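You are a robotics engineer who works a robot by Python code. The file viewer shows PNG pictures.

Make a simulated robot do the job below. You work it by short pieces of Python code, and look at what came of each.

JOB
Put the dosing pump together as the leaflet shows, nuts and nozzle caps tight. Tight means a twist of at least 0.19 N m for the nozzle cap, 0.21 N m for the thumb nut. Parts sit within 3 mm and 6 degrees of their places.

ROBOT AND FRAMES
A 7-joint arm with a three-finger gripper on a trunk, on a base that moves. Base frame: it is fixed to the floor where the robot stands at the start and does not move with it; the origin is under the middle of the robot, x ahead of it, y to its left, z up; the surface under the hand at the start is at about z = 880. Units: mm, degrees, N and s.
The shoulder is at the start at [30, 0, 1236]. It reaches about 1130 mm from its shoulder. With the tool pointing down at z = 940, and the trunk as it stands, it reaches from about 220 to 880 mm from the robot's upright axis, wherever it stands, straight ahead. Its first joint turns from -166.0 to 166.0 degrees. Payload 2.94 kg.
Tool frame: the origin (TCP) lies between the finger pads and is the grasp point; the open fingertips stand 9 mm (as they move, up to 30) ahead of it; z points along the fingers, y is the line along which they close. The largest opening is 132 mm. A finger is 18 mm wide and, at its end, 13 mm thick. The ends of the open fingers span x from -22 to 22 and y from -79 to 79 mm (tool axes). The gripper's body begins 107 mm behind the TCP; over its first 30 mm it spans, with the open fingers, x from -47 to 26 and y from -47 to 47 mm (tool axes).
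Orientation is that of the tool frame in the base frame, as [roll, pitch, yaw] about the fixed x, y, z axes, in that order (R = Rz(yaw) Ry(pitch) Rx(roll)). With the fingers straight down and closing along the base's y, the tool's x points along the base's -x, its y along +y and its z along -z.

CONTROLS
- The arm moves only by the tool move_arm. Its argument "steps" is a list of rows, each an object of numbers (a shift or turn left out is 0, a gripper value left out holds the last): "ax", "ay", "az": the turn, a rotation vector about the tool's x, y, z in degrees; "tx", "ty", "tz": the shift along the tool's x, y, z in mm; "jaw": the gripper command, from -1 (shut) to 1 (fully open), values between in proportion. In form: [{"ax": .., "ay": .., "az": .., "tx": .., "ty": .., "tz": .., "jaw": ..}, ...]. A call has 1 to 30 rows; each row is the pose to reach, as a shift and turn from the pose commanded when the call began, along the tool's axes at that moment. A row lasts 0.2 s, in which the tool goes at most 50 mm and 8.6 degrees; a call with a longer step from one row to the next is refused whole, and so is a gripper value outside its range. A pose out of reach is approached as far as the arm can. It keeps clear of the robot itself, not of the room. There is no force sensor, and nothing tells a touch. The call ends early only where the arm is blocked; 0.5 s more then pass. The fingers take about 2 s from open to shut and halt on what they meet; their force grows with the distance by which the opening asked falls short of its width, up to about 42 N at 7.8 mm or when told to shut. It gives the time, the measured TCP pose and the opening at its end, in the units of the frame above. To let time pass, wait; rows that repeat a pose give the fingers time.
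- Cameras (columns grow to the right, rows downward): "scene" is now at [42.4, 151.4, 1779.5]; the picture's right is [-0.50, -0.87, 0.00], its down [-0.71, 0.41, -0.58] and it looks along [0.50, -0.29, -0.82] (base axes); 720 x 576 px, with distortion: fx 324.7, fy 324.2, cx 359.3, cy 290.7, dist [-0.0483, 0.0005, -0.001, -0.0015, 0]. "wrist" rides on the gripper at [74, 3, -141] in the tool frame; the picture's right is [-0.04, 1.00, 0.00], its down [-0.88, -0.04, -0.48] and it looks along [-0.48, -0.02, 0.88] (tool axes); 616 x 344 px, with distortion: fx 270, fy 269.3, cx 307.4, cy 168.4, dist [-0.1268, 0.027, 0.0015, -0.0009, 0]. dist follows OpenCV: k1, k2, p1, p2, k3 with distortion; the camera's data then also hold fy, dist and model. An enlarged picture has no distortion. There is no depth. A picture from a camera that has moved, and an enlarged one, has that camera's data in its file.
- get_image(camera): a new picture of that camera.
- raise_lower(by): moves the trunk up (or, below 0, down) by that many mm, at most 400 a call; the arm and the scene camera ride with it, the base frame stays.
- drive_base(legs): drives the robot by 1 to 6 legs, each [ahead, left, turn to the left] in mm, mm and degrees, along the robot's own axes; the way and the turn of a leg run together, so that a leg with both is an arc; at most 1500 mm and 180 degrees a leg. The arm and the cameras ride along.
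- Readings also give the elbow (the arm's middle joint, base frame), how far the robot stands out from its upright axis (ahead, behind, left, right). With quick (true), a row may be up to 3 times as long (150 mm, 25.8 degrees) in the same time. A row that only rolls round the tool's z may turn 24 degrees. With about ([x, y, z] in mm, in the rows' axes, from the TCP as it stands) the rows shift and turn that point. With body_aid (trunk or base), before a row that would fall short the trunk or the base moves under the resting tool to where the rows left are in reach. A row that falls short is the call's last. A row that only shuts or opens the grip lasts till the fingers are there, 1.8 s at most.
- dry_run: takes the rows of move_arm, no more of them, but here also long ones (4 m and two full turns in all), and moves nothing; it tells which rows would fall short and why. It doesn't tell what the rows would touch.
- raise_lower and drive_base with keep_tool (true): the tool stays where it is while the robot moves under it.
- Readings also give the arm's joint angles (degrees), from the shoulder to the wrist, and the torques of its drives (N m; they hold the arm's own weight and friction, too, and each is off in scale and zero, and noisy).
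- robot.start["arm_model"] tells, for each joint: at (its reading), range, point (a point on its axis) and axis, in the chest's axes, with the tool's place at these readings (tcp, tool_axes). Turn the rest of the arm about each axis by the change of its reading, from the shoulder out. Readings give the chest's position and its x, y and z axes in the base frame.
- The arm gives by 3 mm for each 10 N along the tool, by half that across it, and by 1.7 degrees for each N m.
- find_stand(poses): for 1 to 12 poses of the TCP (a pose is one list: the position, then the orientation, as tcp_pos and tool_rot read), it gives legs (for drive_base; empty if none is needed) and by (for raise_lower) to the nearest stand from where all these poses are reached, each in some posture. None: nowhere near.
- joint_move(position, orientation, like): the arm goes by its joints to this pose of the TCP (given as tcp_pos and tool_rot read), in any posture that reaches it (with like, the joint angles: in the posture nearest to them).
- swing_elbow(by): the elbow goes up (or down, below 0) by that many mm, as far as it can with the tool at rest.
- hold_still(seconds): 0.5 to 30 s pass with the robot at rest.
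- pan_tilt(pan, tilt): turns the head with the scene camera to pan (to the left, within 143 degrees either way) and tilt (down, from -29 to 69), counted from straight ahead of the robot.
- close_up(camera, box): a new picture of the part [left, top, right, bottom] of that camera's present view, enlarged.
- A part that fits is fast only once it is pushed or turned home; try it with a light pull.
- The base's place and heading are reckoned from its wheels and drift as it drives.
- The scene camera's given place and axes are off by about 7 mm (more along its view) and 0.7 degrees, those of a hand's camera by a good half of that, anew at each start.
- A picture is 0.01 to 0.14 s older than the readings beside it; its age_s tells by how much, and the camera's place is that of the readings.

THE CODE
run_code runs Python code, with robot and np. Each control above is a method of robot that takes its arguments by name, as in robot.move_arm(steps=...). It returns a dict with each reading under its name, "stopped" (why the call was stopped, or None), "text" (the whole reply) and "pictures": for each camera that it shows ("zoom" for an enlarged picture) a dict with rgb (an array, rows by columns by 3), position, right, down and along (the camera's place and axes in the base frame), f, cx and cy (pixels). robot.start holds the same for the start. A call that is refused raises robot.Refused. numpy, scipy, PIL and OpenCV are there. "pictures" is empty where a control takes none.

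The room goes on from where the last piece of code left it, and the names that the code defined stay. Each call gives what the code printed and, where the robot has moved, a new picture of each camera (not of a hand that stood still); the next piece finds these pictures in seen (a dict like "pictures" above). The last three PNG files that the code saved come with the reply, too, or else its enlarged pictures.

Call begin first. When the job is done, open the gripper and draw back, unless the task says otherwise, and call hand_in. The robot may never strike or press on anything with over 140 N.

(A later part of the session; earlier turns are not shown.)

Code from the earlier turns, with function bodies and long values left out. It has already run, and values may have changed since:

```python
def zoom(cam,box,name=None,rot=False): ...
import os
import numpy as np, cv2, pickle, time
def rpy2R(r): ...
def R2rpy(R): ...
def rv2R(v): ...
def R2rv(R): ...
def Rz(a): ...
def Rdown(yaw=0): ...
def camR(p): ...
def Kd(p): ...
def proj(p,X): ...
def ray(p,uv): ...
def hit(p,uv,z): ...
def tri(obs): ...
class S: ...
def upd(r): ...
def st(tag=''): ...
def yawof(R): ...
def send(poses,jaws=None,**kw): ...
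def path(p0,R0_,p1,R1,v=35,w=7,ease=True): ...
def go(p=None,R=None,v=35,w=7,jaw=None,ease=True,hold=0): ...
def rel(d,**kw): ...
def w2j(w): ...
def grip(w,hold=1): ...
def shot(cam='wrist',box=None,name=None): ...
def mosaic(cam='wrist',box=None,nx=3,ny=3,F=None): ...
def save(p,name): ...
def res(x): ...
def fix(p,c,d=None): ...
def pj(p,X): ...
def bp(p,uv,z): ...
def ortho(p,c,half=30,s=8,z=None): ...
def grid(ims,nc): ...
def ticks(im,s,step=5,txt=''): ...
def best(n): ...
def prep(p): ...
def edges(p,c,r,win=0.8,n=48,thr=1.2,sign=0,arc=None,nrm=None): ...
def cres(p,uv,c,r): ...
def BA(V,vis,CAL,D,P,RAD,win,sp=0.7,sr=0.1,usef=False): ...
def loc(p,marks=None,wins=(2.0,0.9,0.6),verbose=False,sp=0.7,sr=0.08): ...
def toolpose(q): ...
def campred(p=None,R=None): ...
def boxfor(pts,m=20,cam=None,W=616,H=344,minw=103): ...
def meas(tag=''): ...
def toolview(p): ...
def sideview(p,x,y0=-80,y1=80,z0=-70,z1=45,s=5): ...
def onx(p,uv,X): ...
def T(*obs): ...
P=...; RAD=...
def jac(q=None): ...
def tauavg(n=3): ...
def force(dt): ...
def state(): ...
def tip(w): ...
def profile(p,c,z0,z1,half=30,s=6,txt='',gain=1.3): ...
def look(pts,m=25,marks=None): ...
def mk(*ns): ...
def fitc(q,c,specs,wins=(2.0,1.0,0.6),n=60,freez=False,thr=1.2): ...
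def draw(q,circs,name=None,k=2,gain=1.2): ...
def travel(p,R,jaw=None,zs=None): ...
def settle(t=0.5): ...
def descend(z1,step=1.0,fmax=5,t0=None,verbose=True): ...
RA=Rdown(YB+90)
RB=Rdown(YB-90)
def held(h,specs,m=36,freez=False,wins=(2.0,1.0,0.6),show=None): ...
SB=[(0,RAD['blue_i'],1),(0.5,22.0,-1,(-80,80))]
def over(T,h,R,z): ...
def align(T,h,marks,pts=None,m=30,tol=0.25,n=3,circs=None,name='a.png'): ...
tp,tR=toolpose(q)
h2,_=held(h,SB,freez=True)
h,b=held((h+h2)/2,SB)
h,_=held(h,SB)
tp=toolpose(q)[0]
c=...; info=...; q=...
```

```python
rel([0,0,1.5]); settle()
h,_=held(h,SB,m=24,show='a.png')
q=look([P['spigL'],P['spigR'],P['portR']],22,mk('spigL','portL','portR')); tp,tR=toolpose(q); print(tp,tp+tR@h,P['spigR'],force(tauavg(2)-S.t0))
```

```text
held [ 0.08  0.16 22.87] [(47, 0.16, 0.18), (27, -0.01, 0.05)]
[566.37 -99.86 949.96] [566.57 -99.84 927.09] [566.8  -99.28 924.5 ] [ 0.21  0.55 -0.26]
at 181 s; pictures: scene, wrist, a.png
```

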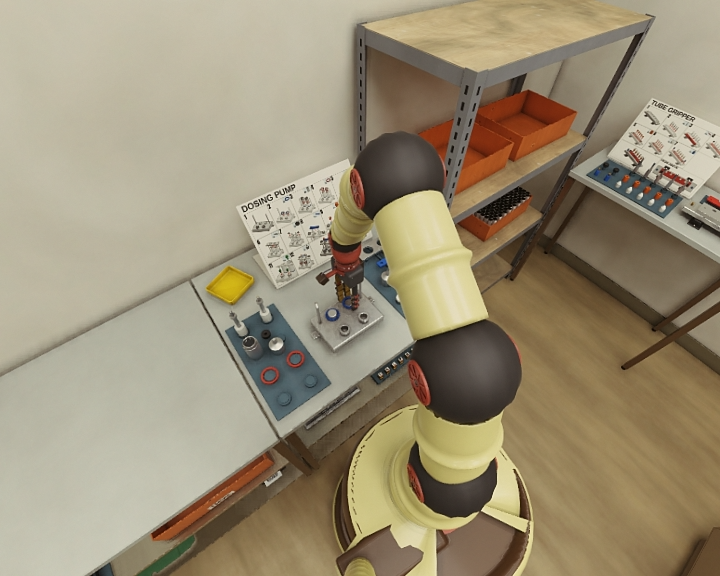

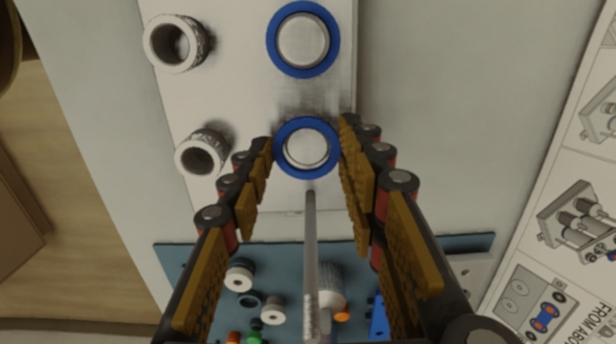

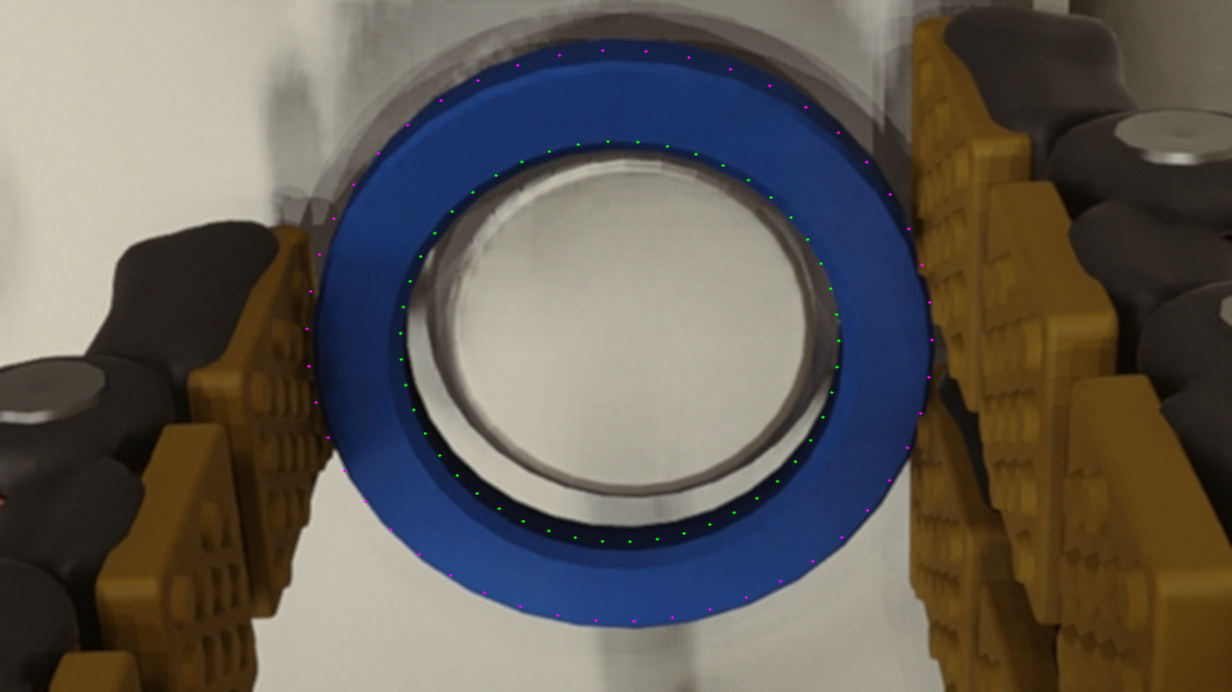

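```python
h=np.array([-0.64,0.36,22.9])
q=align(P['spigR'],h,mk('spigL','portL','portR'),[P['spigL'],P['spigR'],P['portR']],22,circs=[(0,15.5)],tol=0.4,name='b.png')
f=descend(936,step=1.5,fmax=4,t0=S.t0)
q=look([P['spigL'],P['spigR'],P['portR']],22,mk('spigL','spigR','portL','portR')); tp=toolpose(q)[0]; print(tp); draw(q,[],'b.png',k=1); st()
if tp[2]<939.5:
    rel([0,0,1.5]); grip(51); settle(0.6); rel([0,0,40],v=10,hold=1)
    q=look([P['spigL'],P['spigR'],P['portR']],22,mk('spigL','spigR','portL','portR')); cs=[]
    for n in('spigL','spigR'):
        c,info=fitc(q,[*P[n][:2],914.5],[(0,22,1,(160,380))],freez=True); print(c,info); cs.append((c,22))
    draw(q,cs,'a.png')
```

```text
part at [ 566.96 -100.68  927.1 ] err [-0.16  1.4 ] true-cmd [ 1.17 -0.18  0.5 ] tilt [-0.26 -0.14  0.23] marks 5
part at [566.28 -99.54 926.43] err [0.51 0.27] true-cmd [ 0.68 -0.47 -0.18] tilt [-0.19 -0.08  0.2 ] marks 5
part at [566.31 -99.55 926.47] err [0.48 0.27] true-cmd [ 0.19 -0.75 -0.13] tilt [-0.18 -0.08  0.2 ] marks 5
{'portL:port_i': (36, 0.08), 'portL:port_o': (40, 0.13), 'portR:port_i': (33, 0.14), 'portR:port_o': (35, 0.31), 'spigL:spig': (40, 0.23)}
[(948.0, 1.4, -0.2, -0.7), (946.5, 0.0, 0.1, -0.7), (945.0, 0.9, 0.7, -0.4), (943.5, 0.4, 0.2, -0.6), (942.0, 0.5, -0.4, -1.0), (940.5, 0.4, -0.2, -0.9), (939.0, 0.6, -0.6, -1.1), (937.5, -1.4, 0.2, 2.1), (936.0, -1.5, 1.0, 5.9)]
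[567.04 -98.37 938.62]
 p [564.2 -99.1 938.7] cmd [565.64 -98.15 936.  ] d [-1.44 -0.95  2.7 ] rot err [-0.3  -0.04  0.24] yaw -81.8 w 43.0 t 192.7
[558.59 -35.92 914.05] [(60, 0.0, 0.03)]
[567.62 -99.91 913.28] [(60, 0.0, 0.02)]
at 197 s; pictures: scene, wrist, b.png, a.png
```

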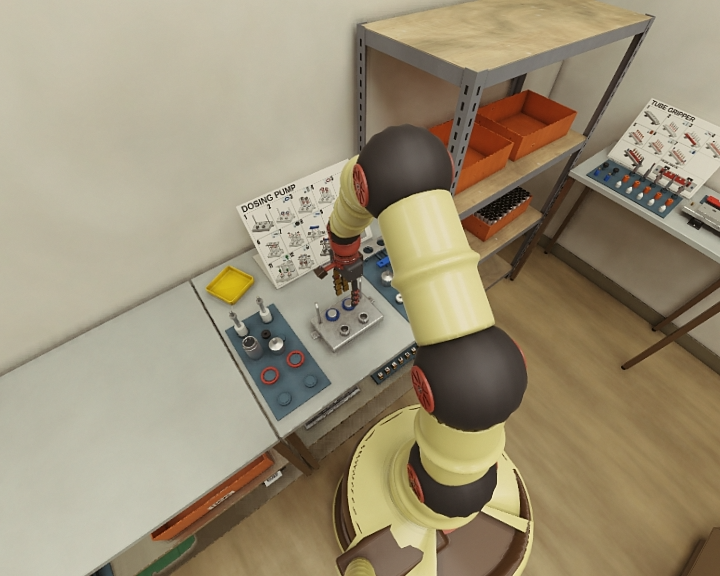

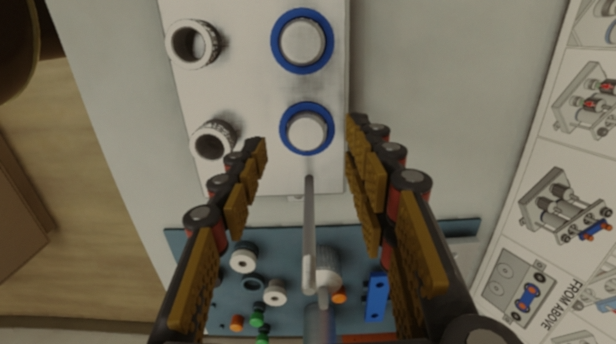

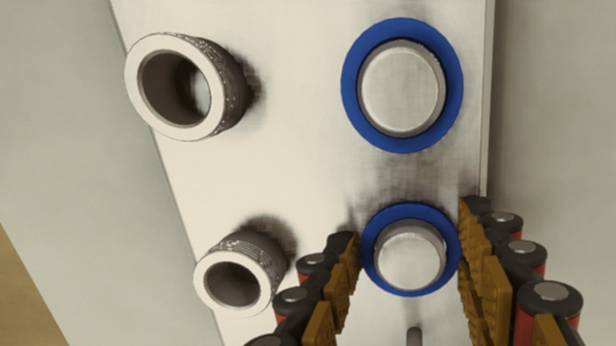

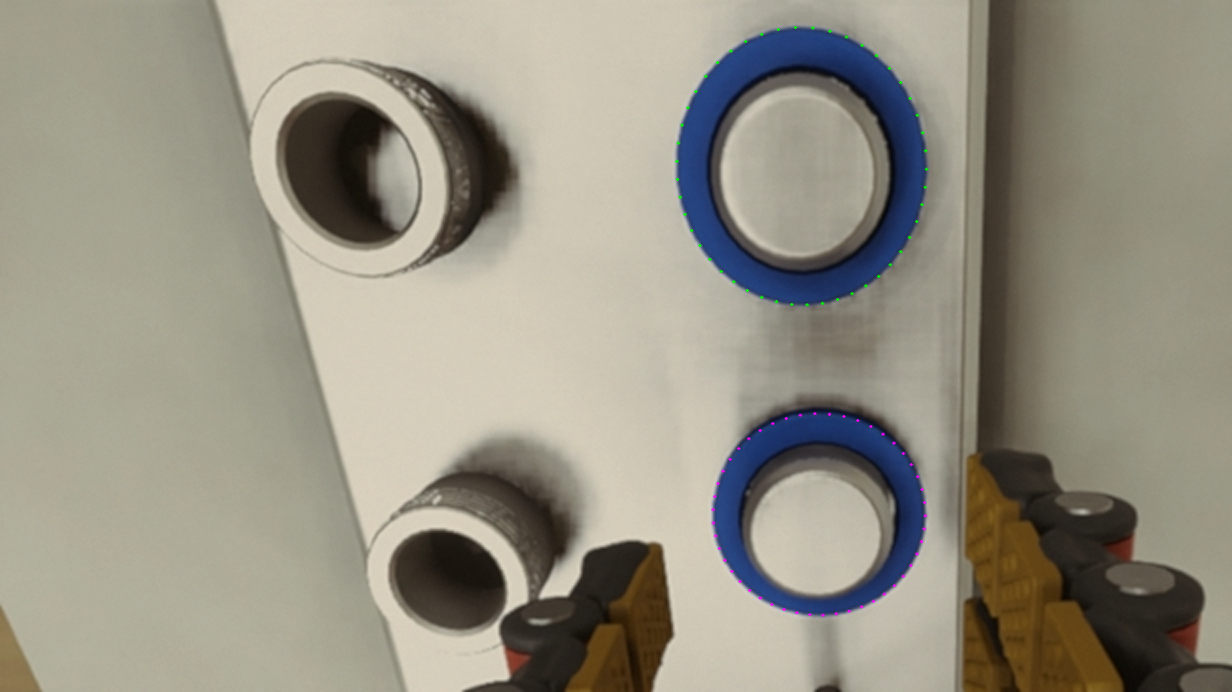

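```python
travel([*P['barL'][:2],1005],RA,jaw=w2j(56),zs=1075); settle(); st()
q=look([P['barL']],36,mk('barL','nozL','nutL')); e=toolpose(q)[0]-S.cp; print(e,q['fit'])
assert np.linalg.norm(e[:2])<2.5
go([*P['barL'][:2],958],v=10,hold=1); settle()
q=look([P['barL'],P['barL']-[0,0,80]],26,mk('barL','nozL')); tp,tR=toolpose(q); h=tR.T@(P['barL']-tp); print('in tool',h,q['fit'])
draw(q,[(P['barL'],RAD['bar_o']),(P['barL'],RAD['bar_i']),(P['barL']-[0,0,11],21.5),(P['barL']-[0,0,82],21.5)],'a.png');
```

```text
p [ 560.   220.6 1003.8] cmd [ 560.63  220.3  1005.  ] d [-0.63  0.3  -1.2 ] rot err [-0.41  0.04 -0.16] yaw 97.8 w 56.0 t 209.6
[-0.91 -0.16 -0.74] {'barL:bar_o': (33, 0.32), 'barL:bar_i': (25, 0.03)}
in tool [ 0.68 -0.03 -8.89] {'barL:bar_o': (33, 0.19), 'barL:bar_i': (35, 0.05)}
at 212 s; pictures: scene, wrist, a.png
```

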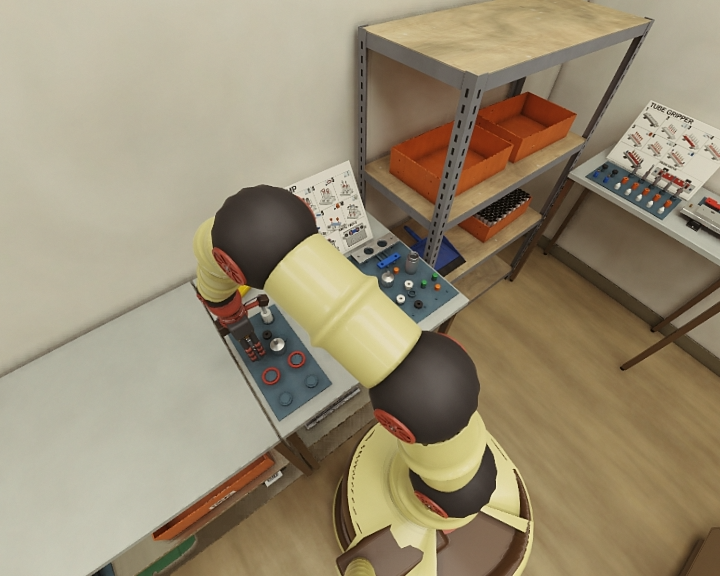

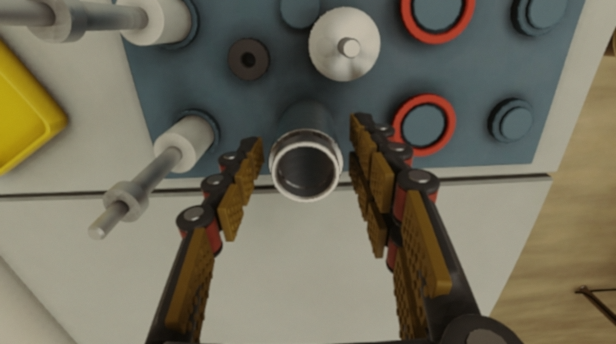

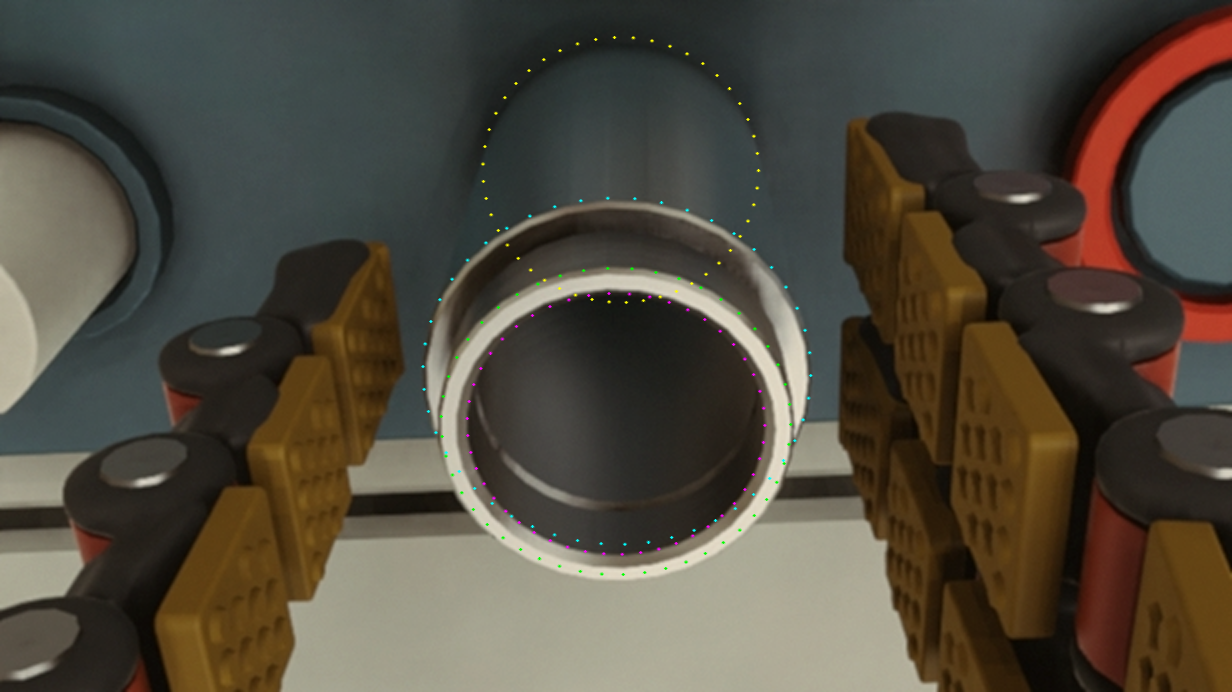

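```python
ST=[(0,RAD['bar_i'],1),(0,RAD['bar_o']+0.2,-1)]
h0,_=held(h,ST,m=26)
grip(36); settle(0.8); st()
h1,_=held(h0,ST,m=26)
rel([0,0,20],v=8); go([S.cp[0],S.cp[1],1140]); 
go([640,-30,1140],hold=1); settle(); st()
h,_=held(h1,ST,m=26)
hb,_=held(h+[0,0,81],[(0,21,1,(95,265))],m=40,wins=(3,1.5,0.8),show='a.png')
```

```text
held [ 0.43 -0.03 -8.89] [(41, -0.01, 0.03), (59, 0.14, 0.25)]
 p [560.2 220.6 958.6] cmd [560.63 220.3  958.  ] d [-0.43  0.3   0.6 ] rot err [-0.07 -0.21 -0.06] yaw 97.9 w 41.9 t 214.3
held [-0.35  0.19 -8.89] [(43, 0.02, 0.09), (59, 0.26, 0.28)]
 p [ 640.8  -29.5 1141.6] cmd [ 640.  -30. 1140.] d [0.8 0.5 1.6] rot err [-0.18 -0.13 -0.06] yaw 97.9 w 41.9 t 221.2
held [-0.49  0.24 -8.89] [(46, 0.02, 0.15), (59, 0.11, 0.25)]
held [ 0.08  0.39 72.11] [(58, 0.07, 0.13)]
at 221 s; pictures: scene, wrist, a.png
```

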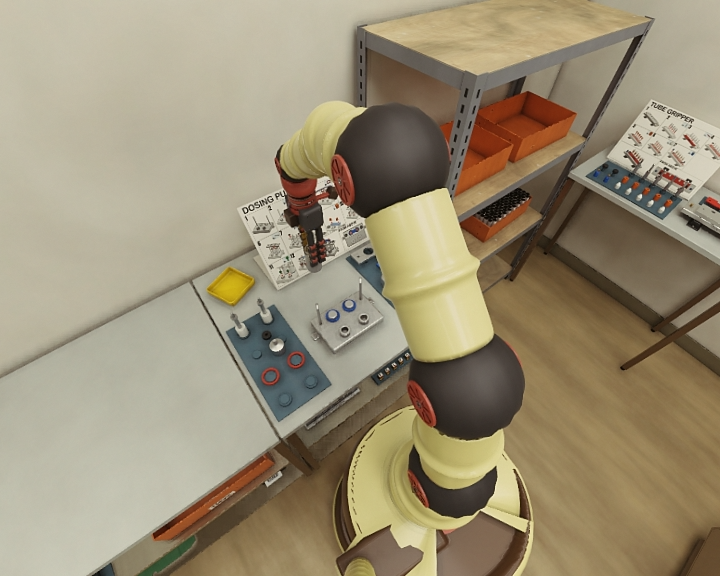

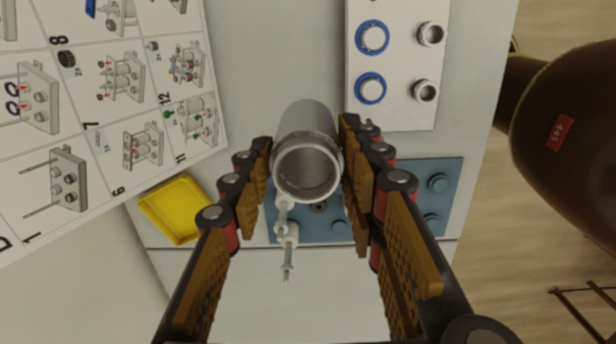

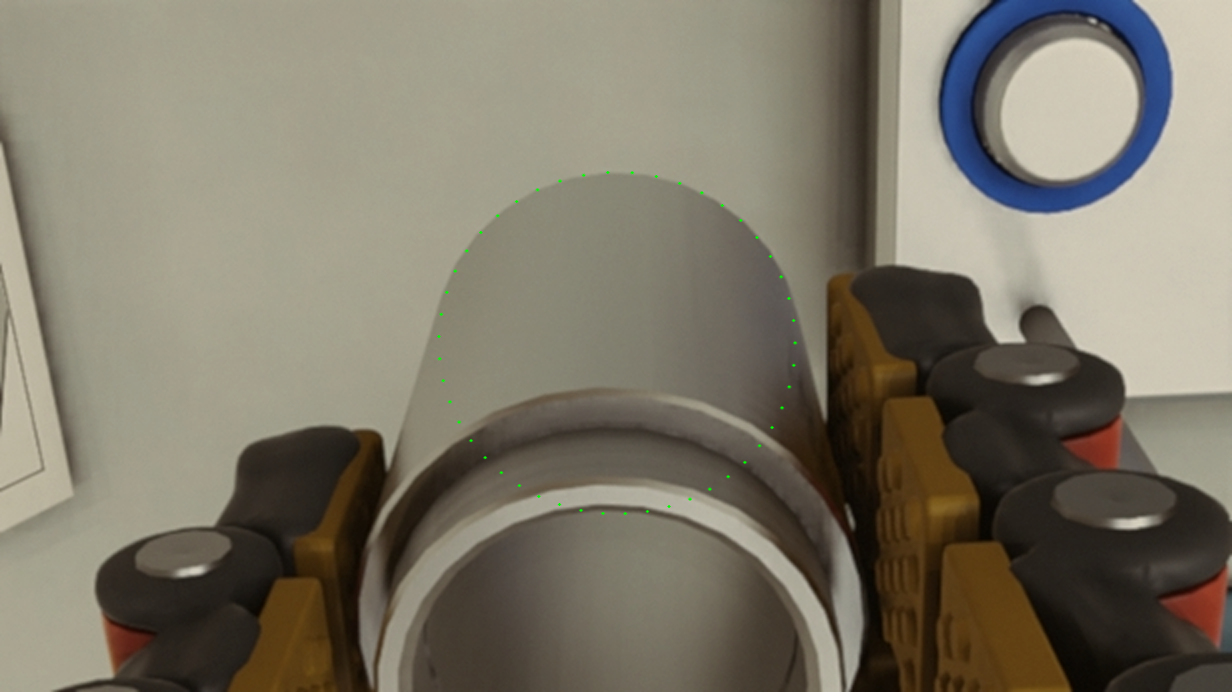

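```python
hb=np.array([-0.35,0.33,72.1])
go(over(P['spigL'],hb,RA,1140)); go(over(P['spigL'],hb,RA,1002),v=20,hold=1)
q=align(P['spigL'],hb,mk('spigR','portL','portR'),[P['spigL'],P['spigR'],P['portL']],22,circs=[(0,21.2)],tol=0.45)
f=descend(984,step=1.5,fmax=6)
q=look([P['spigL'],P['spigR'],P['portL']],22,mk('spigR','portL','portR')); tp,tR=toolpose(q); print(tp,tp+tR@hb); draw(q,[],'b.png',k=1); st()
```

```text
part at [559.2  -37.36 929.46] err [-1.27  1.5 ] true-cmd [ 1.11 -1.46 -0.44] tilt [-0.03 -0.13 -0.08] marks 5
part at [557.64 -35.19 929.7 ] err [ 0.29 -0.67] true-cmd [ 0.74 -0.7  -0.2 ] tilt [-0.11 -0.2   0.01] marks 5
part at [557.79 -36.37 930.09] err [0.13 0.52] true-cmd [ 0.63 -1.32  0.19] tilt [-0.03 -0.18 -0.07] marks 5
{'portL:port_i': (34, 0.15), 'portL:port_o': (35, 0.04), 'portR:port_i': (39, 0.08), 'portR:port_o': (40, 0.04), 'spigR:spig': (40, 0.15)}
[(1000.5, 0.1, 0.2, 0.1), (999.0, -0.1, -0.1, 0.7), (997.5, 0.1, 0.4, -0.4), (996.0, 0.1, 0.2, 0.4), (994.5, 0.2, 0.0, -0.0), (993.0, 0.2, -0.1, -0.0), (991.5, 0.3, 0.0, -0.4), (990.0, 1.2, -0.2, -0.5), (988.5, 1.0, -0.2, 0.1), (987.0, 1.3, 0.2, 0.5), (985.5, 0.3, 0.4, 5.3), (984.0, 0.6, -0.1, 7.3)]
[557.86 -35.84 987.05] [557.62 -35.72 914.94]
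 p [557.3 -36.8 988. ] cmd [557.31 -35.32 984.  ] d [-0.01 -1.48  4.  ] rot err [-0.1  -0.01 -0.06] yaw 97.9 w 41.9 t 242.4
at 242 s; pictures: scene, wrist, a.png, b.png
```

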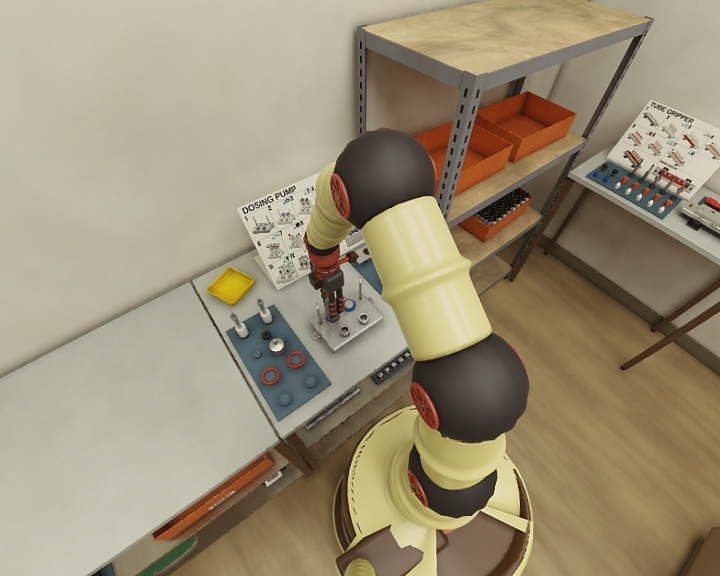

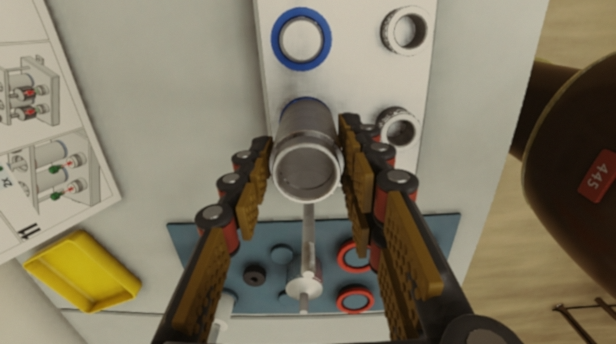

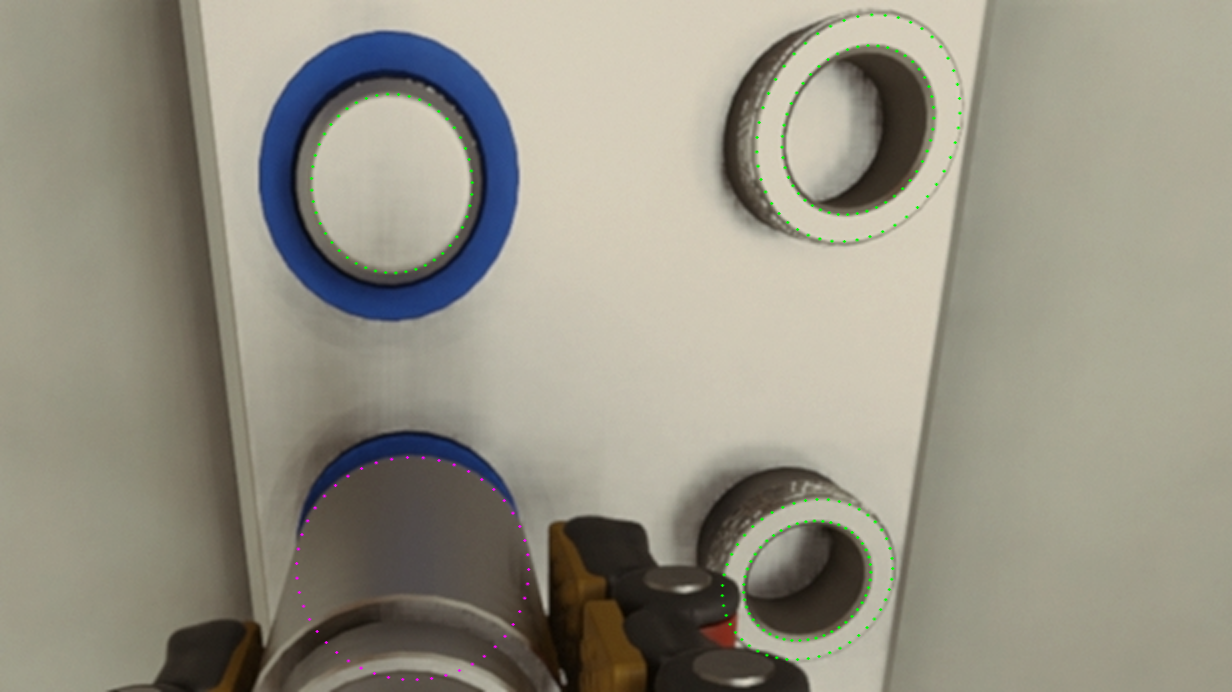

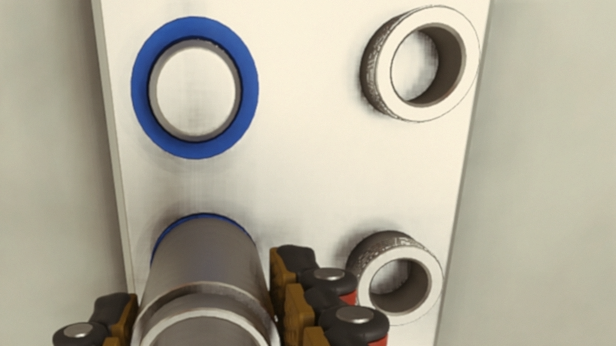

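```python
rel([0,0,2.5]); grip(54); settle(0.6); rel([0,0,45],v=10,hold=1); settle()
q=look([P['spigL']+[0,0,70],P['spigR'],P['portL']],22,mk('spigR','portL','portR')); c,info=fitc(q,[*P['spigL'][:2],996],ST,freez=True); print('barrel top',c,info)
draw(q,[(c,15.5),(c,18.3)],'b.png',k=1)
travel([*P['barR'][:2],1005],RB,jaw=w2j(56),zs=1085); settle(); st()
q=look([P['barR']],36,mk('barR','orB','seatB')); e=toolpose(q)[0]-S.cp; print(e,q['fit'])
assert np.linalg.norm(e[:2])<2.5
go([*P['barR'][:2],958],v=10,hold=1); settle()
q=look([P['barR'],P['barR']-[0,0,80]],26,mk('barR','orB')); tp,tR=toolpose(q); h=tR.T@(P['barR']-tp); print('in tool',h,q['fit'])
draw(q,[(P['barR'],RAD['bar_o']),(P['barR'],RAD['bar_i']),(P['barR']-[0,0,11],21.2),(P['barR']-[0,0,81],21.2)],'a.png',k=1);
```

```text
barrel top [ 558.42  -37.36 1000.04] [(38, 0.17, 0.22), (39, -0.07, 0.12)]
 p [ 609.2 -372.6 1006.5] cmd [ 609.04 -371.59 1005.  ] d [ 0.16 -1.01  1.5 ] rot err [-0.1  -0.01  0.04] yaw -82.0 w 55.8 t 259.3
Traceback (most recent call last):
  File "code35", line 6, in <module>
    q=look([P['barR']],36,mk('barR','orB','seatB')); e=toolpose(q)[0]-S.cp; print(e,q['fit'])
                                                                                    ~^^^^^^^
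KeyError: 'fit'
at 259 s; pictures: scene, wrist, b.png
```

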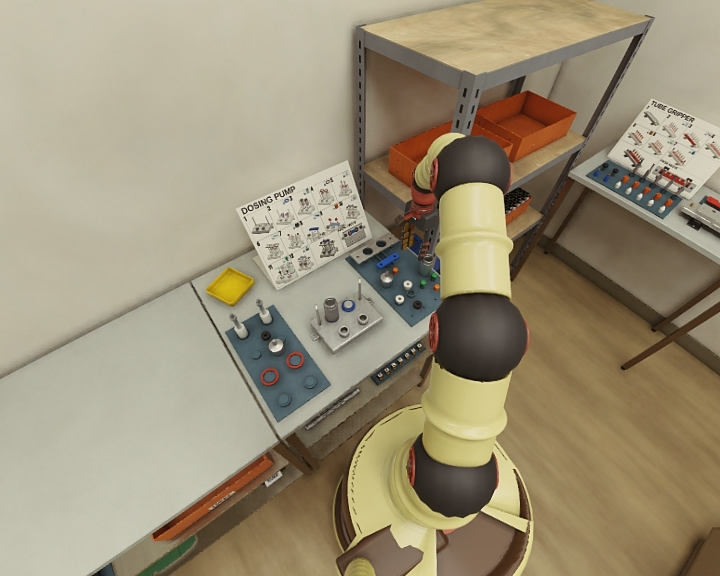

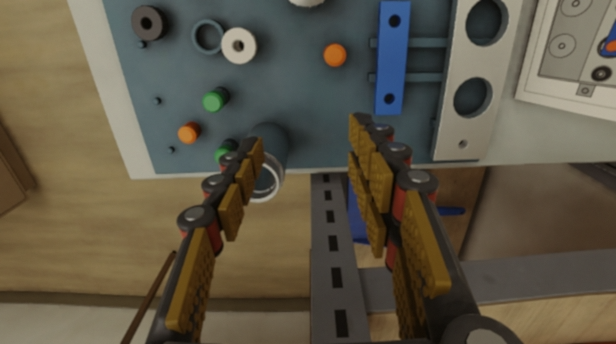

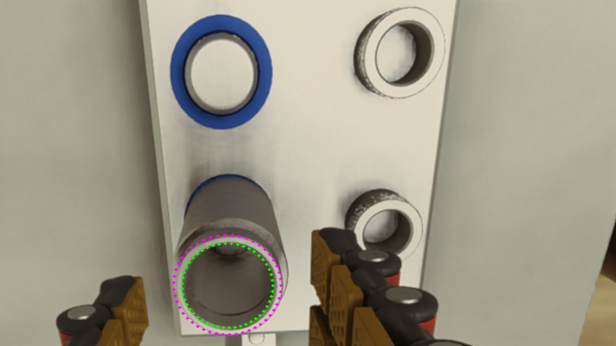

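```python
a=shot('scene',[370,225,460,320],'b.png')
go([585,-380,1040],jaw=w2j(90),v=10,hold=1); settle()
q=look([P['barR'],P['valveB'],P['orB'],P['seatB'],P['valveA'],[580,-400,966]],25,mk('orB','seatB','valveA','valveB','yokeR','yokeL','orA')); print(toolpose(q)[0]-S.cp,q['fit'])
draw(q,[(P[n],RAD[k],0) for n,k,s in mk('orB','seatB','valveA','valveB','yokeR','yokeL','orA','barR')],'a.png');
print(sorted(os.listdir('pics'))[-12:])
```

```text
[ 1.6  -0.49  0.81] {'orA:orange': (26, 0.28), 'seatB:seat_o': (40, 0.05), 'seatB:seat_i': (40, 0.04), 'valveA:valve': (16, 0.44), 'valveB:valve': (26, 0.17), 'yokeL:yoke': (32, 0.11), 'yokeR:yoke': (40, 0.06)}
['429_zoom.json', '429_zoom.png', '435_zoom.json', '435_zoom.png', '436_scene.json', '436_scene.png', '436_wrist.json', '436_wrist.png', '437_zoom.json', '437_zoom.png', '440_zoom.json', '440_zoom.png']
at 262 s; pictures: scene, wrist, b.png, a.png
```

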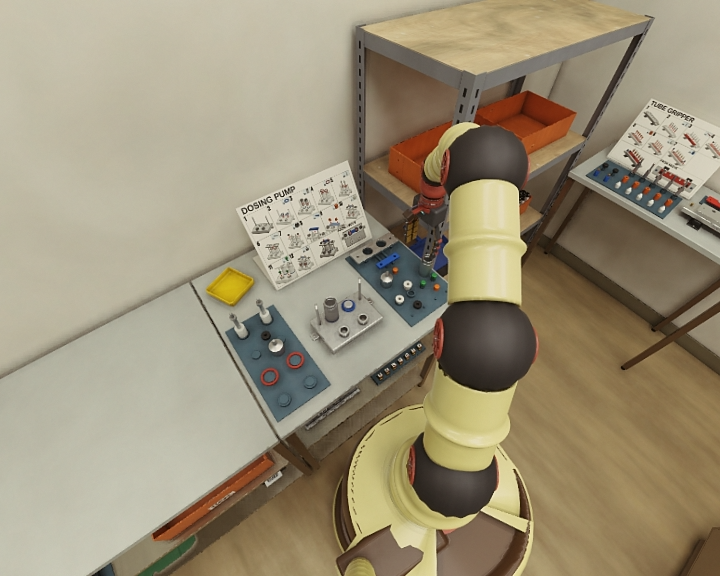

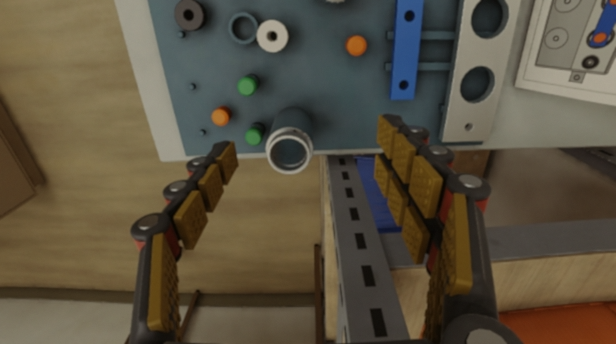

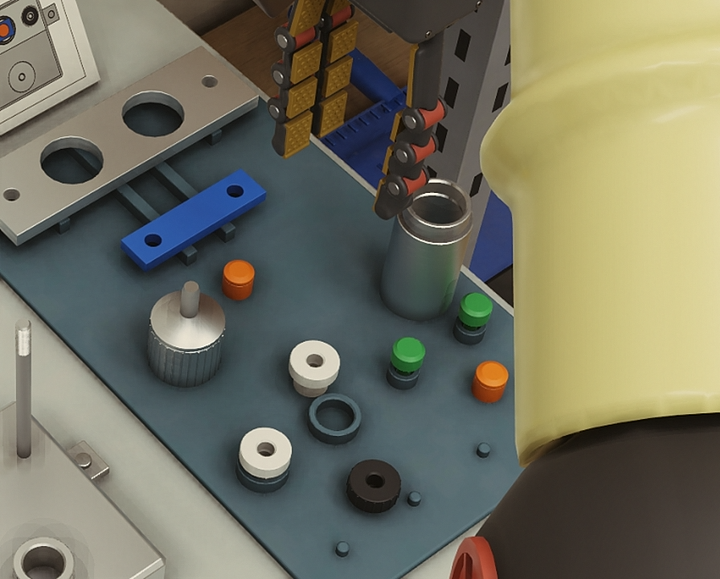

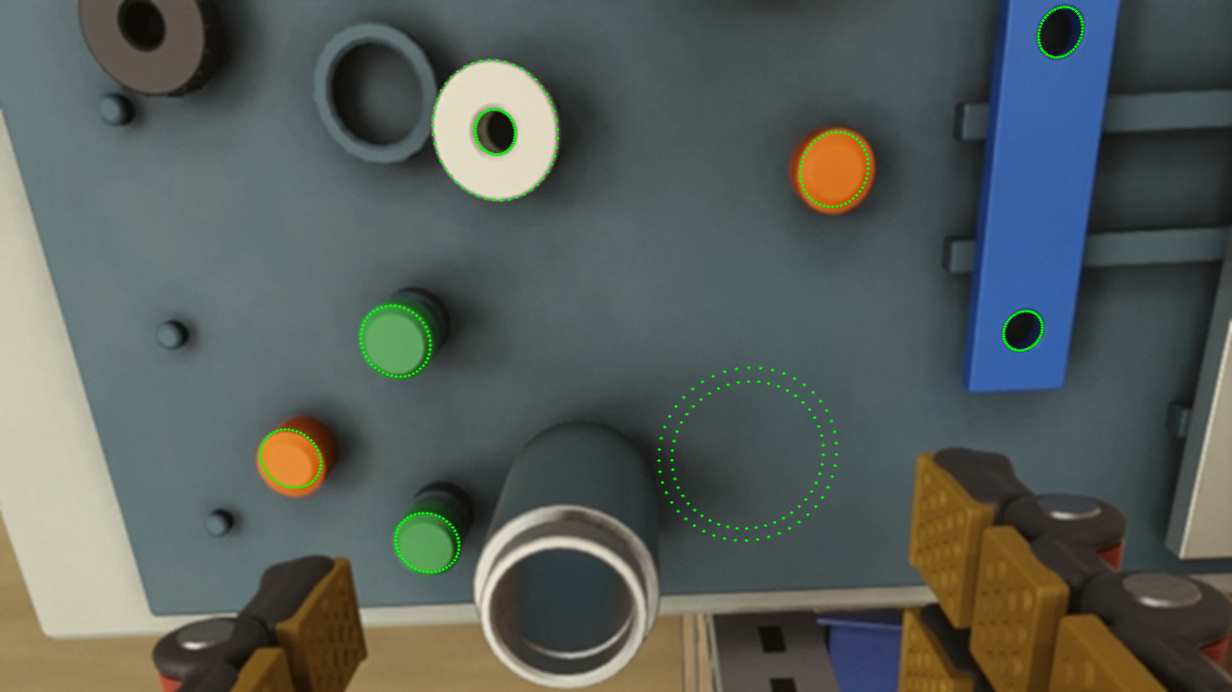

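```python
c0=bp(q,[(566/2,610/2)],966.2)[0]; c,info=fitc(q,c0,ST); print(c,info,c-P['barR'])
P['barR']=c
go([*c[:2],1008],jaw=w2j(56),v=10,hold=1); settle()
q=look([P['barR'],P['valveA'],P['seatB']],26,mk('orB','seatB','valveA','valveB')); c,info=fitc(q,P['barR'],ST); print(c,info,toolpose(q)[0]-S.cp)
draw(q,[(c,15.5),(c,18.3),(c-[0,0,81],21.2)],'a.png');
```

```text
[ 573.65 -410.62  966.2 ] [(47, 0.19, 0.19), (52, -0.04, 0.2)] [-35.39 -39.04   0.19]
[ 573.96 -410.92  966.2 ] [(47, 0.02, 0.07), (57, 0.27, 0.27)] [ 1.84 -1.62  2.03]
at 264 s; pictures: scene, wrist, a.png
```

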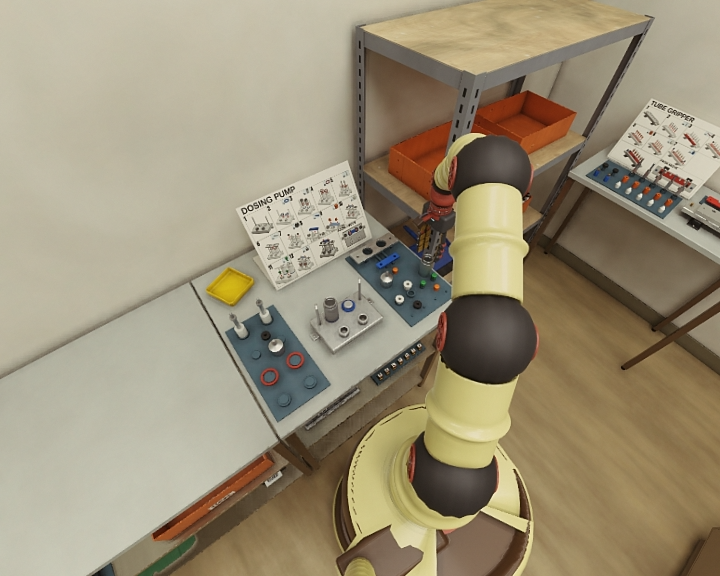

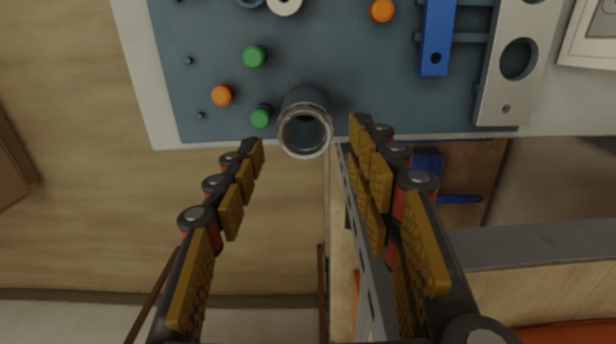

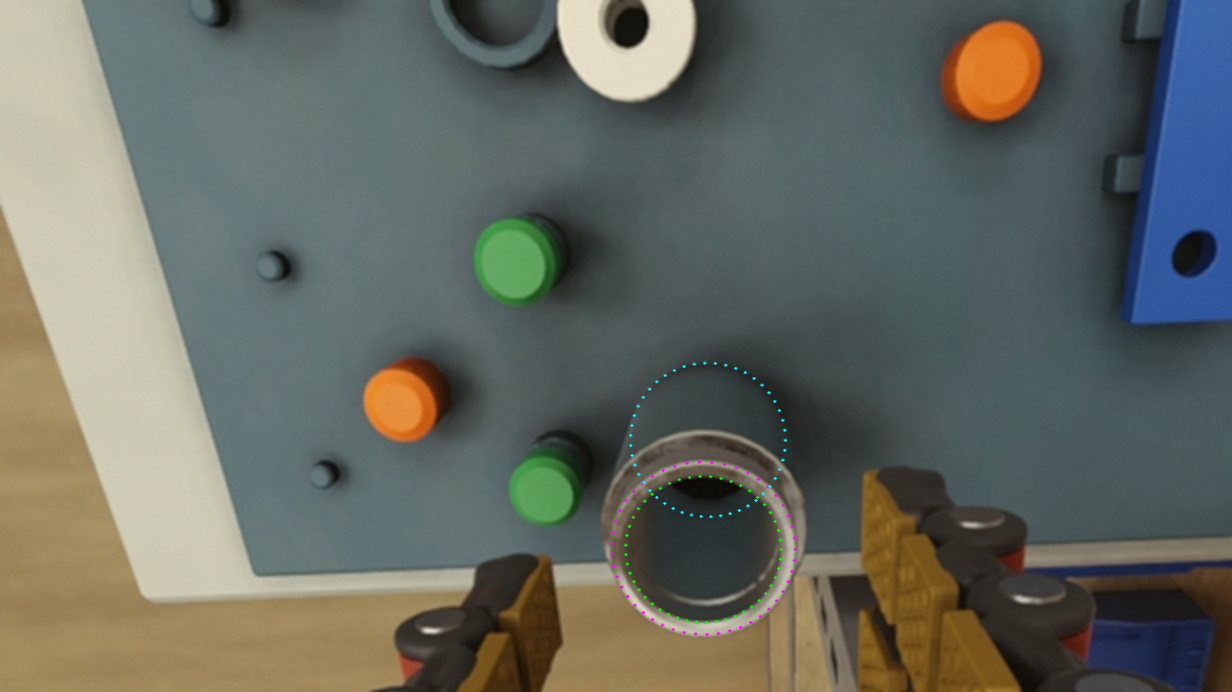

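```python
P['barR']=c; e=toolpose(q)[0]-S.cp
go([c[0]-e[0]*0.8,c[1]-e[1]*0.8,957],v=8,hold=1); settle()
q=look([P['barR'],P['valveA'],P['valveB']],26,mk('valveA','valveB','orA','seatB')); tp,tR=toolpose(q); h=tR.T@(P['barR']-tp); print('in tool',h,tp-S.cp,q['fit'])
h0,_=held(h,ST,m=26)
assert np.linalg.norm(h0[:2])<2
grip(36); settle(0.8); st()
h1,_=held(h0,ST,m=26)
rel([0,0,20],v=8); go([S.cp[0],S.cp[1],1130]); 
go([600,-250,1130],Rdown(8)); go([640,-90,1130],RA,hold=1); settle(); st()
h,_=held(h1,ST,m=26); held(h,ST,m=26,freez=True)
hb,_=held(h+[0,0,81],[(0,21.2,1,(95,265))],m=40,wins=(3,1.5,0.8),show='a.png')
```

```text
in tool [-1.26  2.33 -9.07] [-1.02 -0.38  0.13] {'orA:orange': (27, 0.21), 'valveA:valve': (23, 0.23), 'valveB:valve': (10, 0.17)}
held [-0.49  0.99 -9.07] [(56, -0.0, 0.04), (60, 0.01, 0.13)]
 p [ 570.6 -409.6  958.2] cmd [ 572.48 -409.62  957.  ] d [-1.88  0.02  1.2 ] rot err [0.17 0.23 0.04] yaw -82.0 w 41.5 t 269.6
held [-1.33 -0.01 -9.07] [(55, -0.0, 0.03), (60, 0.02, 0.15)]
 p [ 639.8  -90.1 1130.9] cmd [ 640.  -90. 1130.] d [-0.2 -0.1  0.9] rot err [-0.2  -0.03 -0.16] yaw 97.8 w 41.5 t 282.8
held [-1.24 -0.21 -9.07] [(43, 0.0, 0.03), (59, 0.06, 0.31)]
held [  0.56   0.32 -11.86] [(53, 0.01, 0.08), (44, -0.02, 0.22)]
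held [-2.19  0.34 71.93] [(54, -0.0, 0.06)]
at 283 s; pictures: scene, wrist, a.png
```

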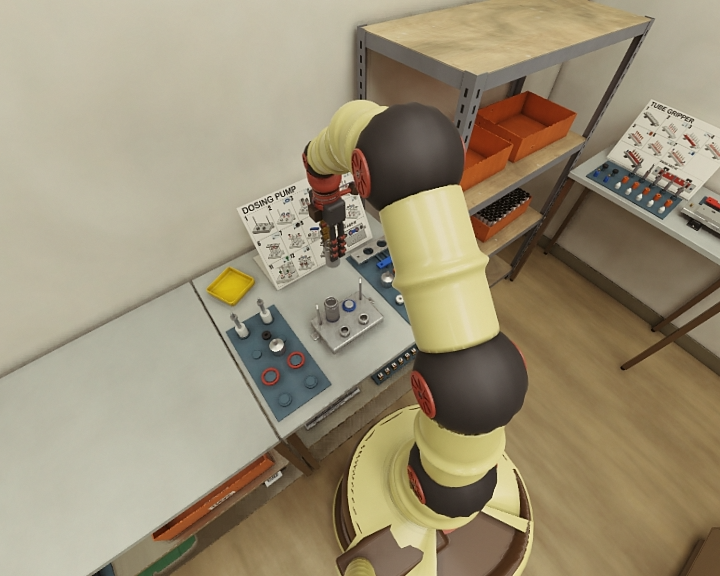

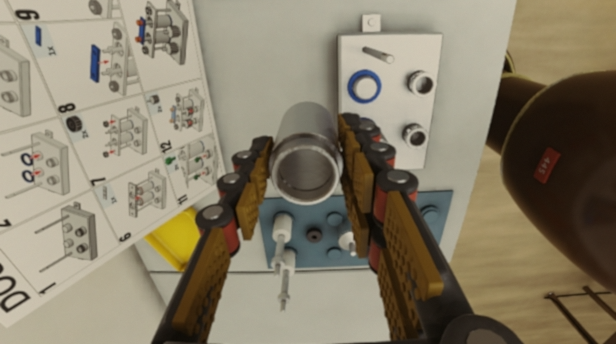

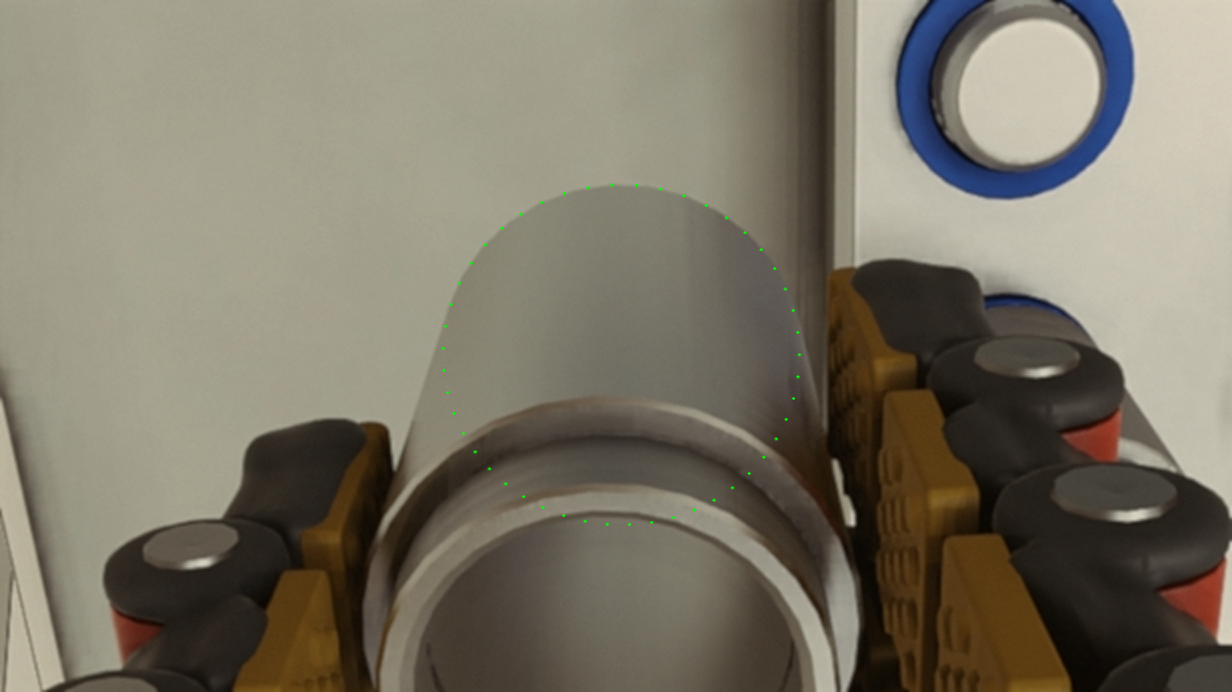

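```python
hb=np.array([-2.19,0.34,71.9])
go(over(P['spigR'],hb,RA,1130)); go(over(P['spigR'],hb,RA,1040),v=15,hold=1)
go(over(P['spigR'],hb,RA,1002),v=10,hold=1)
q=align(P['spigR'],hb,mk('portL','portR'),[P['spigR'],P['portR'],P['portL']],22,circs=[(0,21.2)],tol=0.5)
f=descend(984,step=1.5,fmax=6)
q=look([P['spigR'],P['portR'],P['portL']],22,mk('portL','portR')); tp,tR=toolpose(q); print(tp,tp+tR@hb); draw(q,[],'b.png',k=1); st()
```

```text
part at [ 566.38 -101.22  930.26] err [0.41 1.94] true-cmd [-0.41 -1.76  0.17] tilt [-0.15  0.01 -0.08] marks 2
part at [ 567.29 -100.06  931.1 ] err [-0.5   0.78] true-cmd [ 0.13 -2.57  1.  ] tilt [-0.12  0.04 -0.15] marks 2
part at [566.45 -97.87 930.97] err [ 0.35 -1.4 ] true-cmd [-0.24 -1.21  0.87] tilt [-0.09  0.02 -0.  ] marks 2
{'portR:port_i': (36, 0.13), 'portR:port_o': (40, 0.03)}
[(1000.5, -0.2, 0.0, 0.1), (999.0, 0.0, -0.0, -0.8), (997.5, -0.1, -0.1, -0.4), (996.0, 0.0, 0.0, -0.4), (994.5, -0.1, 0.0, -0.3), (993.0, 0.3, -0.8, -0.7), (991.5, 0.2, -0.2, -0.5), (990.0, 0.6, -0.2, -0.8), (988.5, 0.2, -0.2, -0.6), (987.0, -0.9, -1.3, 2.5), (985.5, -0.9, -1.9, 5.3), (984.0, -2.5, -1.2, 9.9)]
[ 567.44 -100.5   987.48] [566.7  -98.66 915.57]
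 p [ 566.6 -100.7  988.3] cmd [567.35 -98.68 984.  ] d [-0.75 -2.02  4.3 ] rot err [-0.01  0.1  -0.16] yaw 97.8 w 41.5 t 304.6
at 305 s; pictures: scene, wrist, a.png, b.png
```

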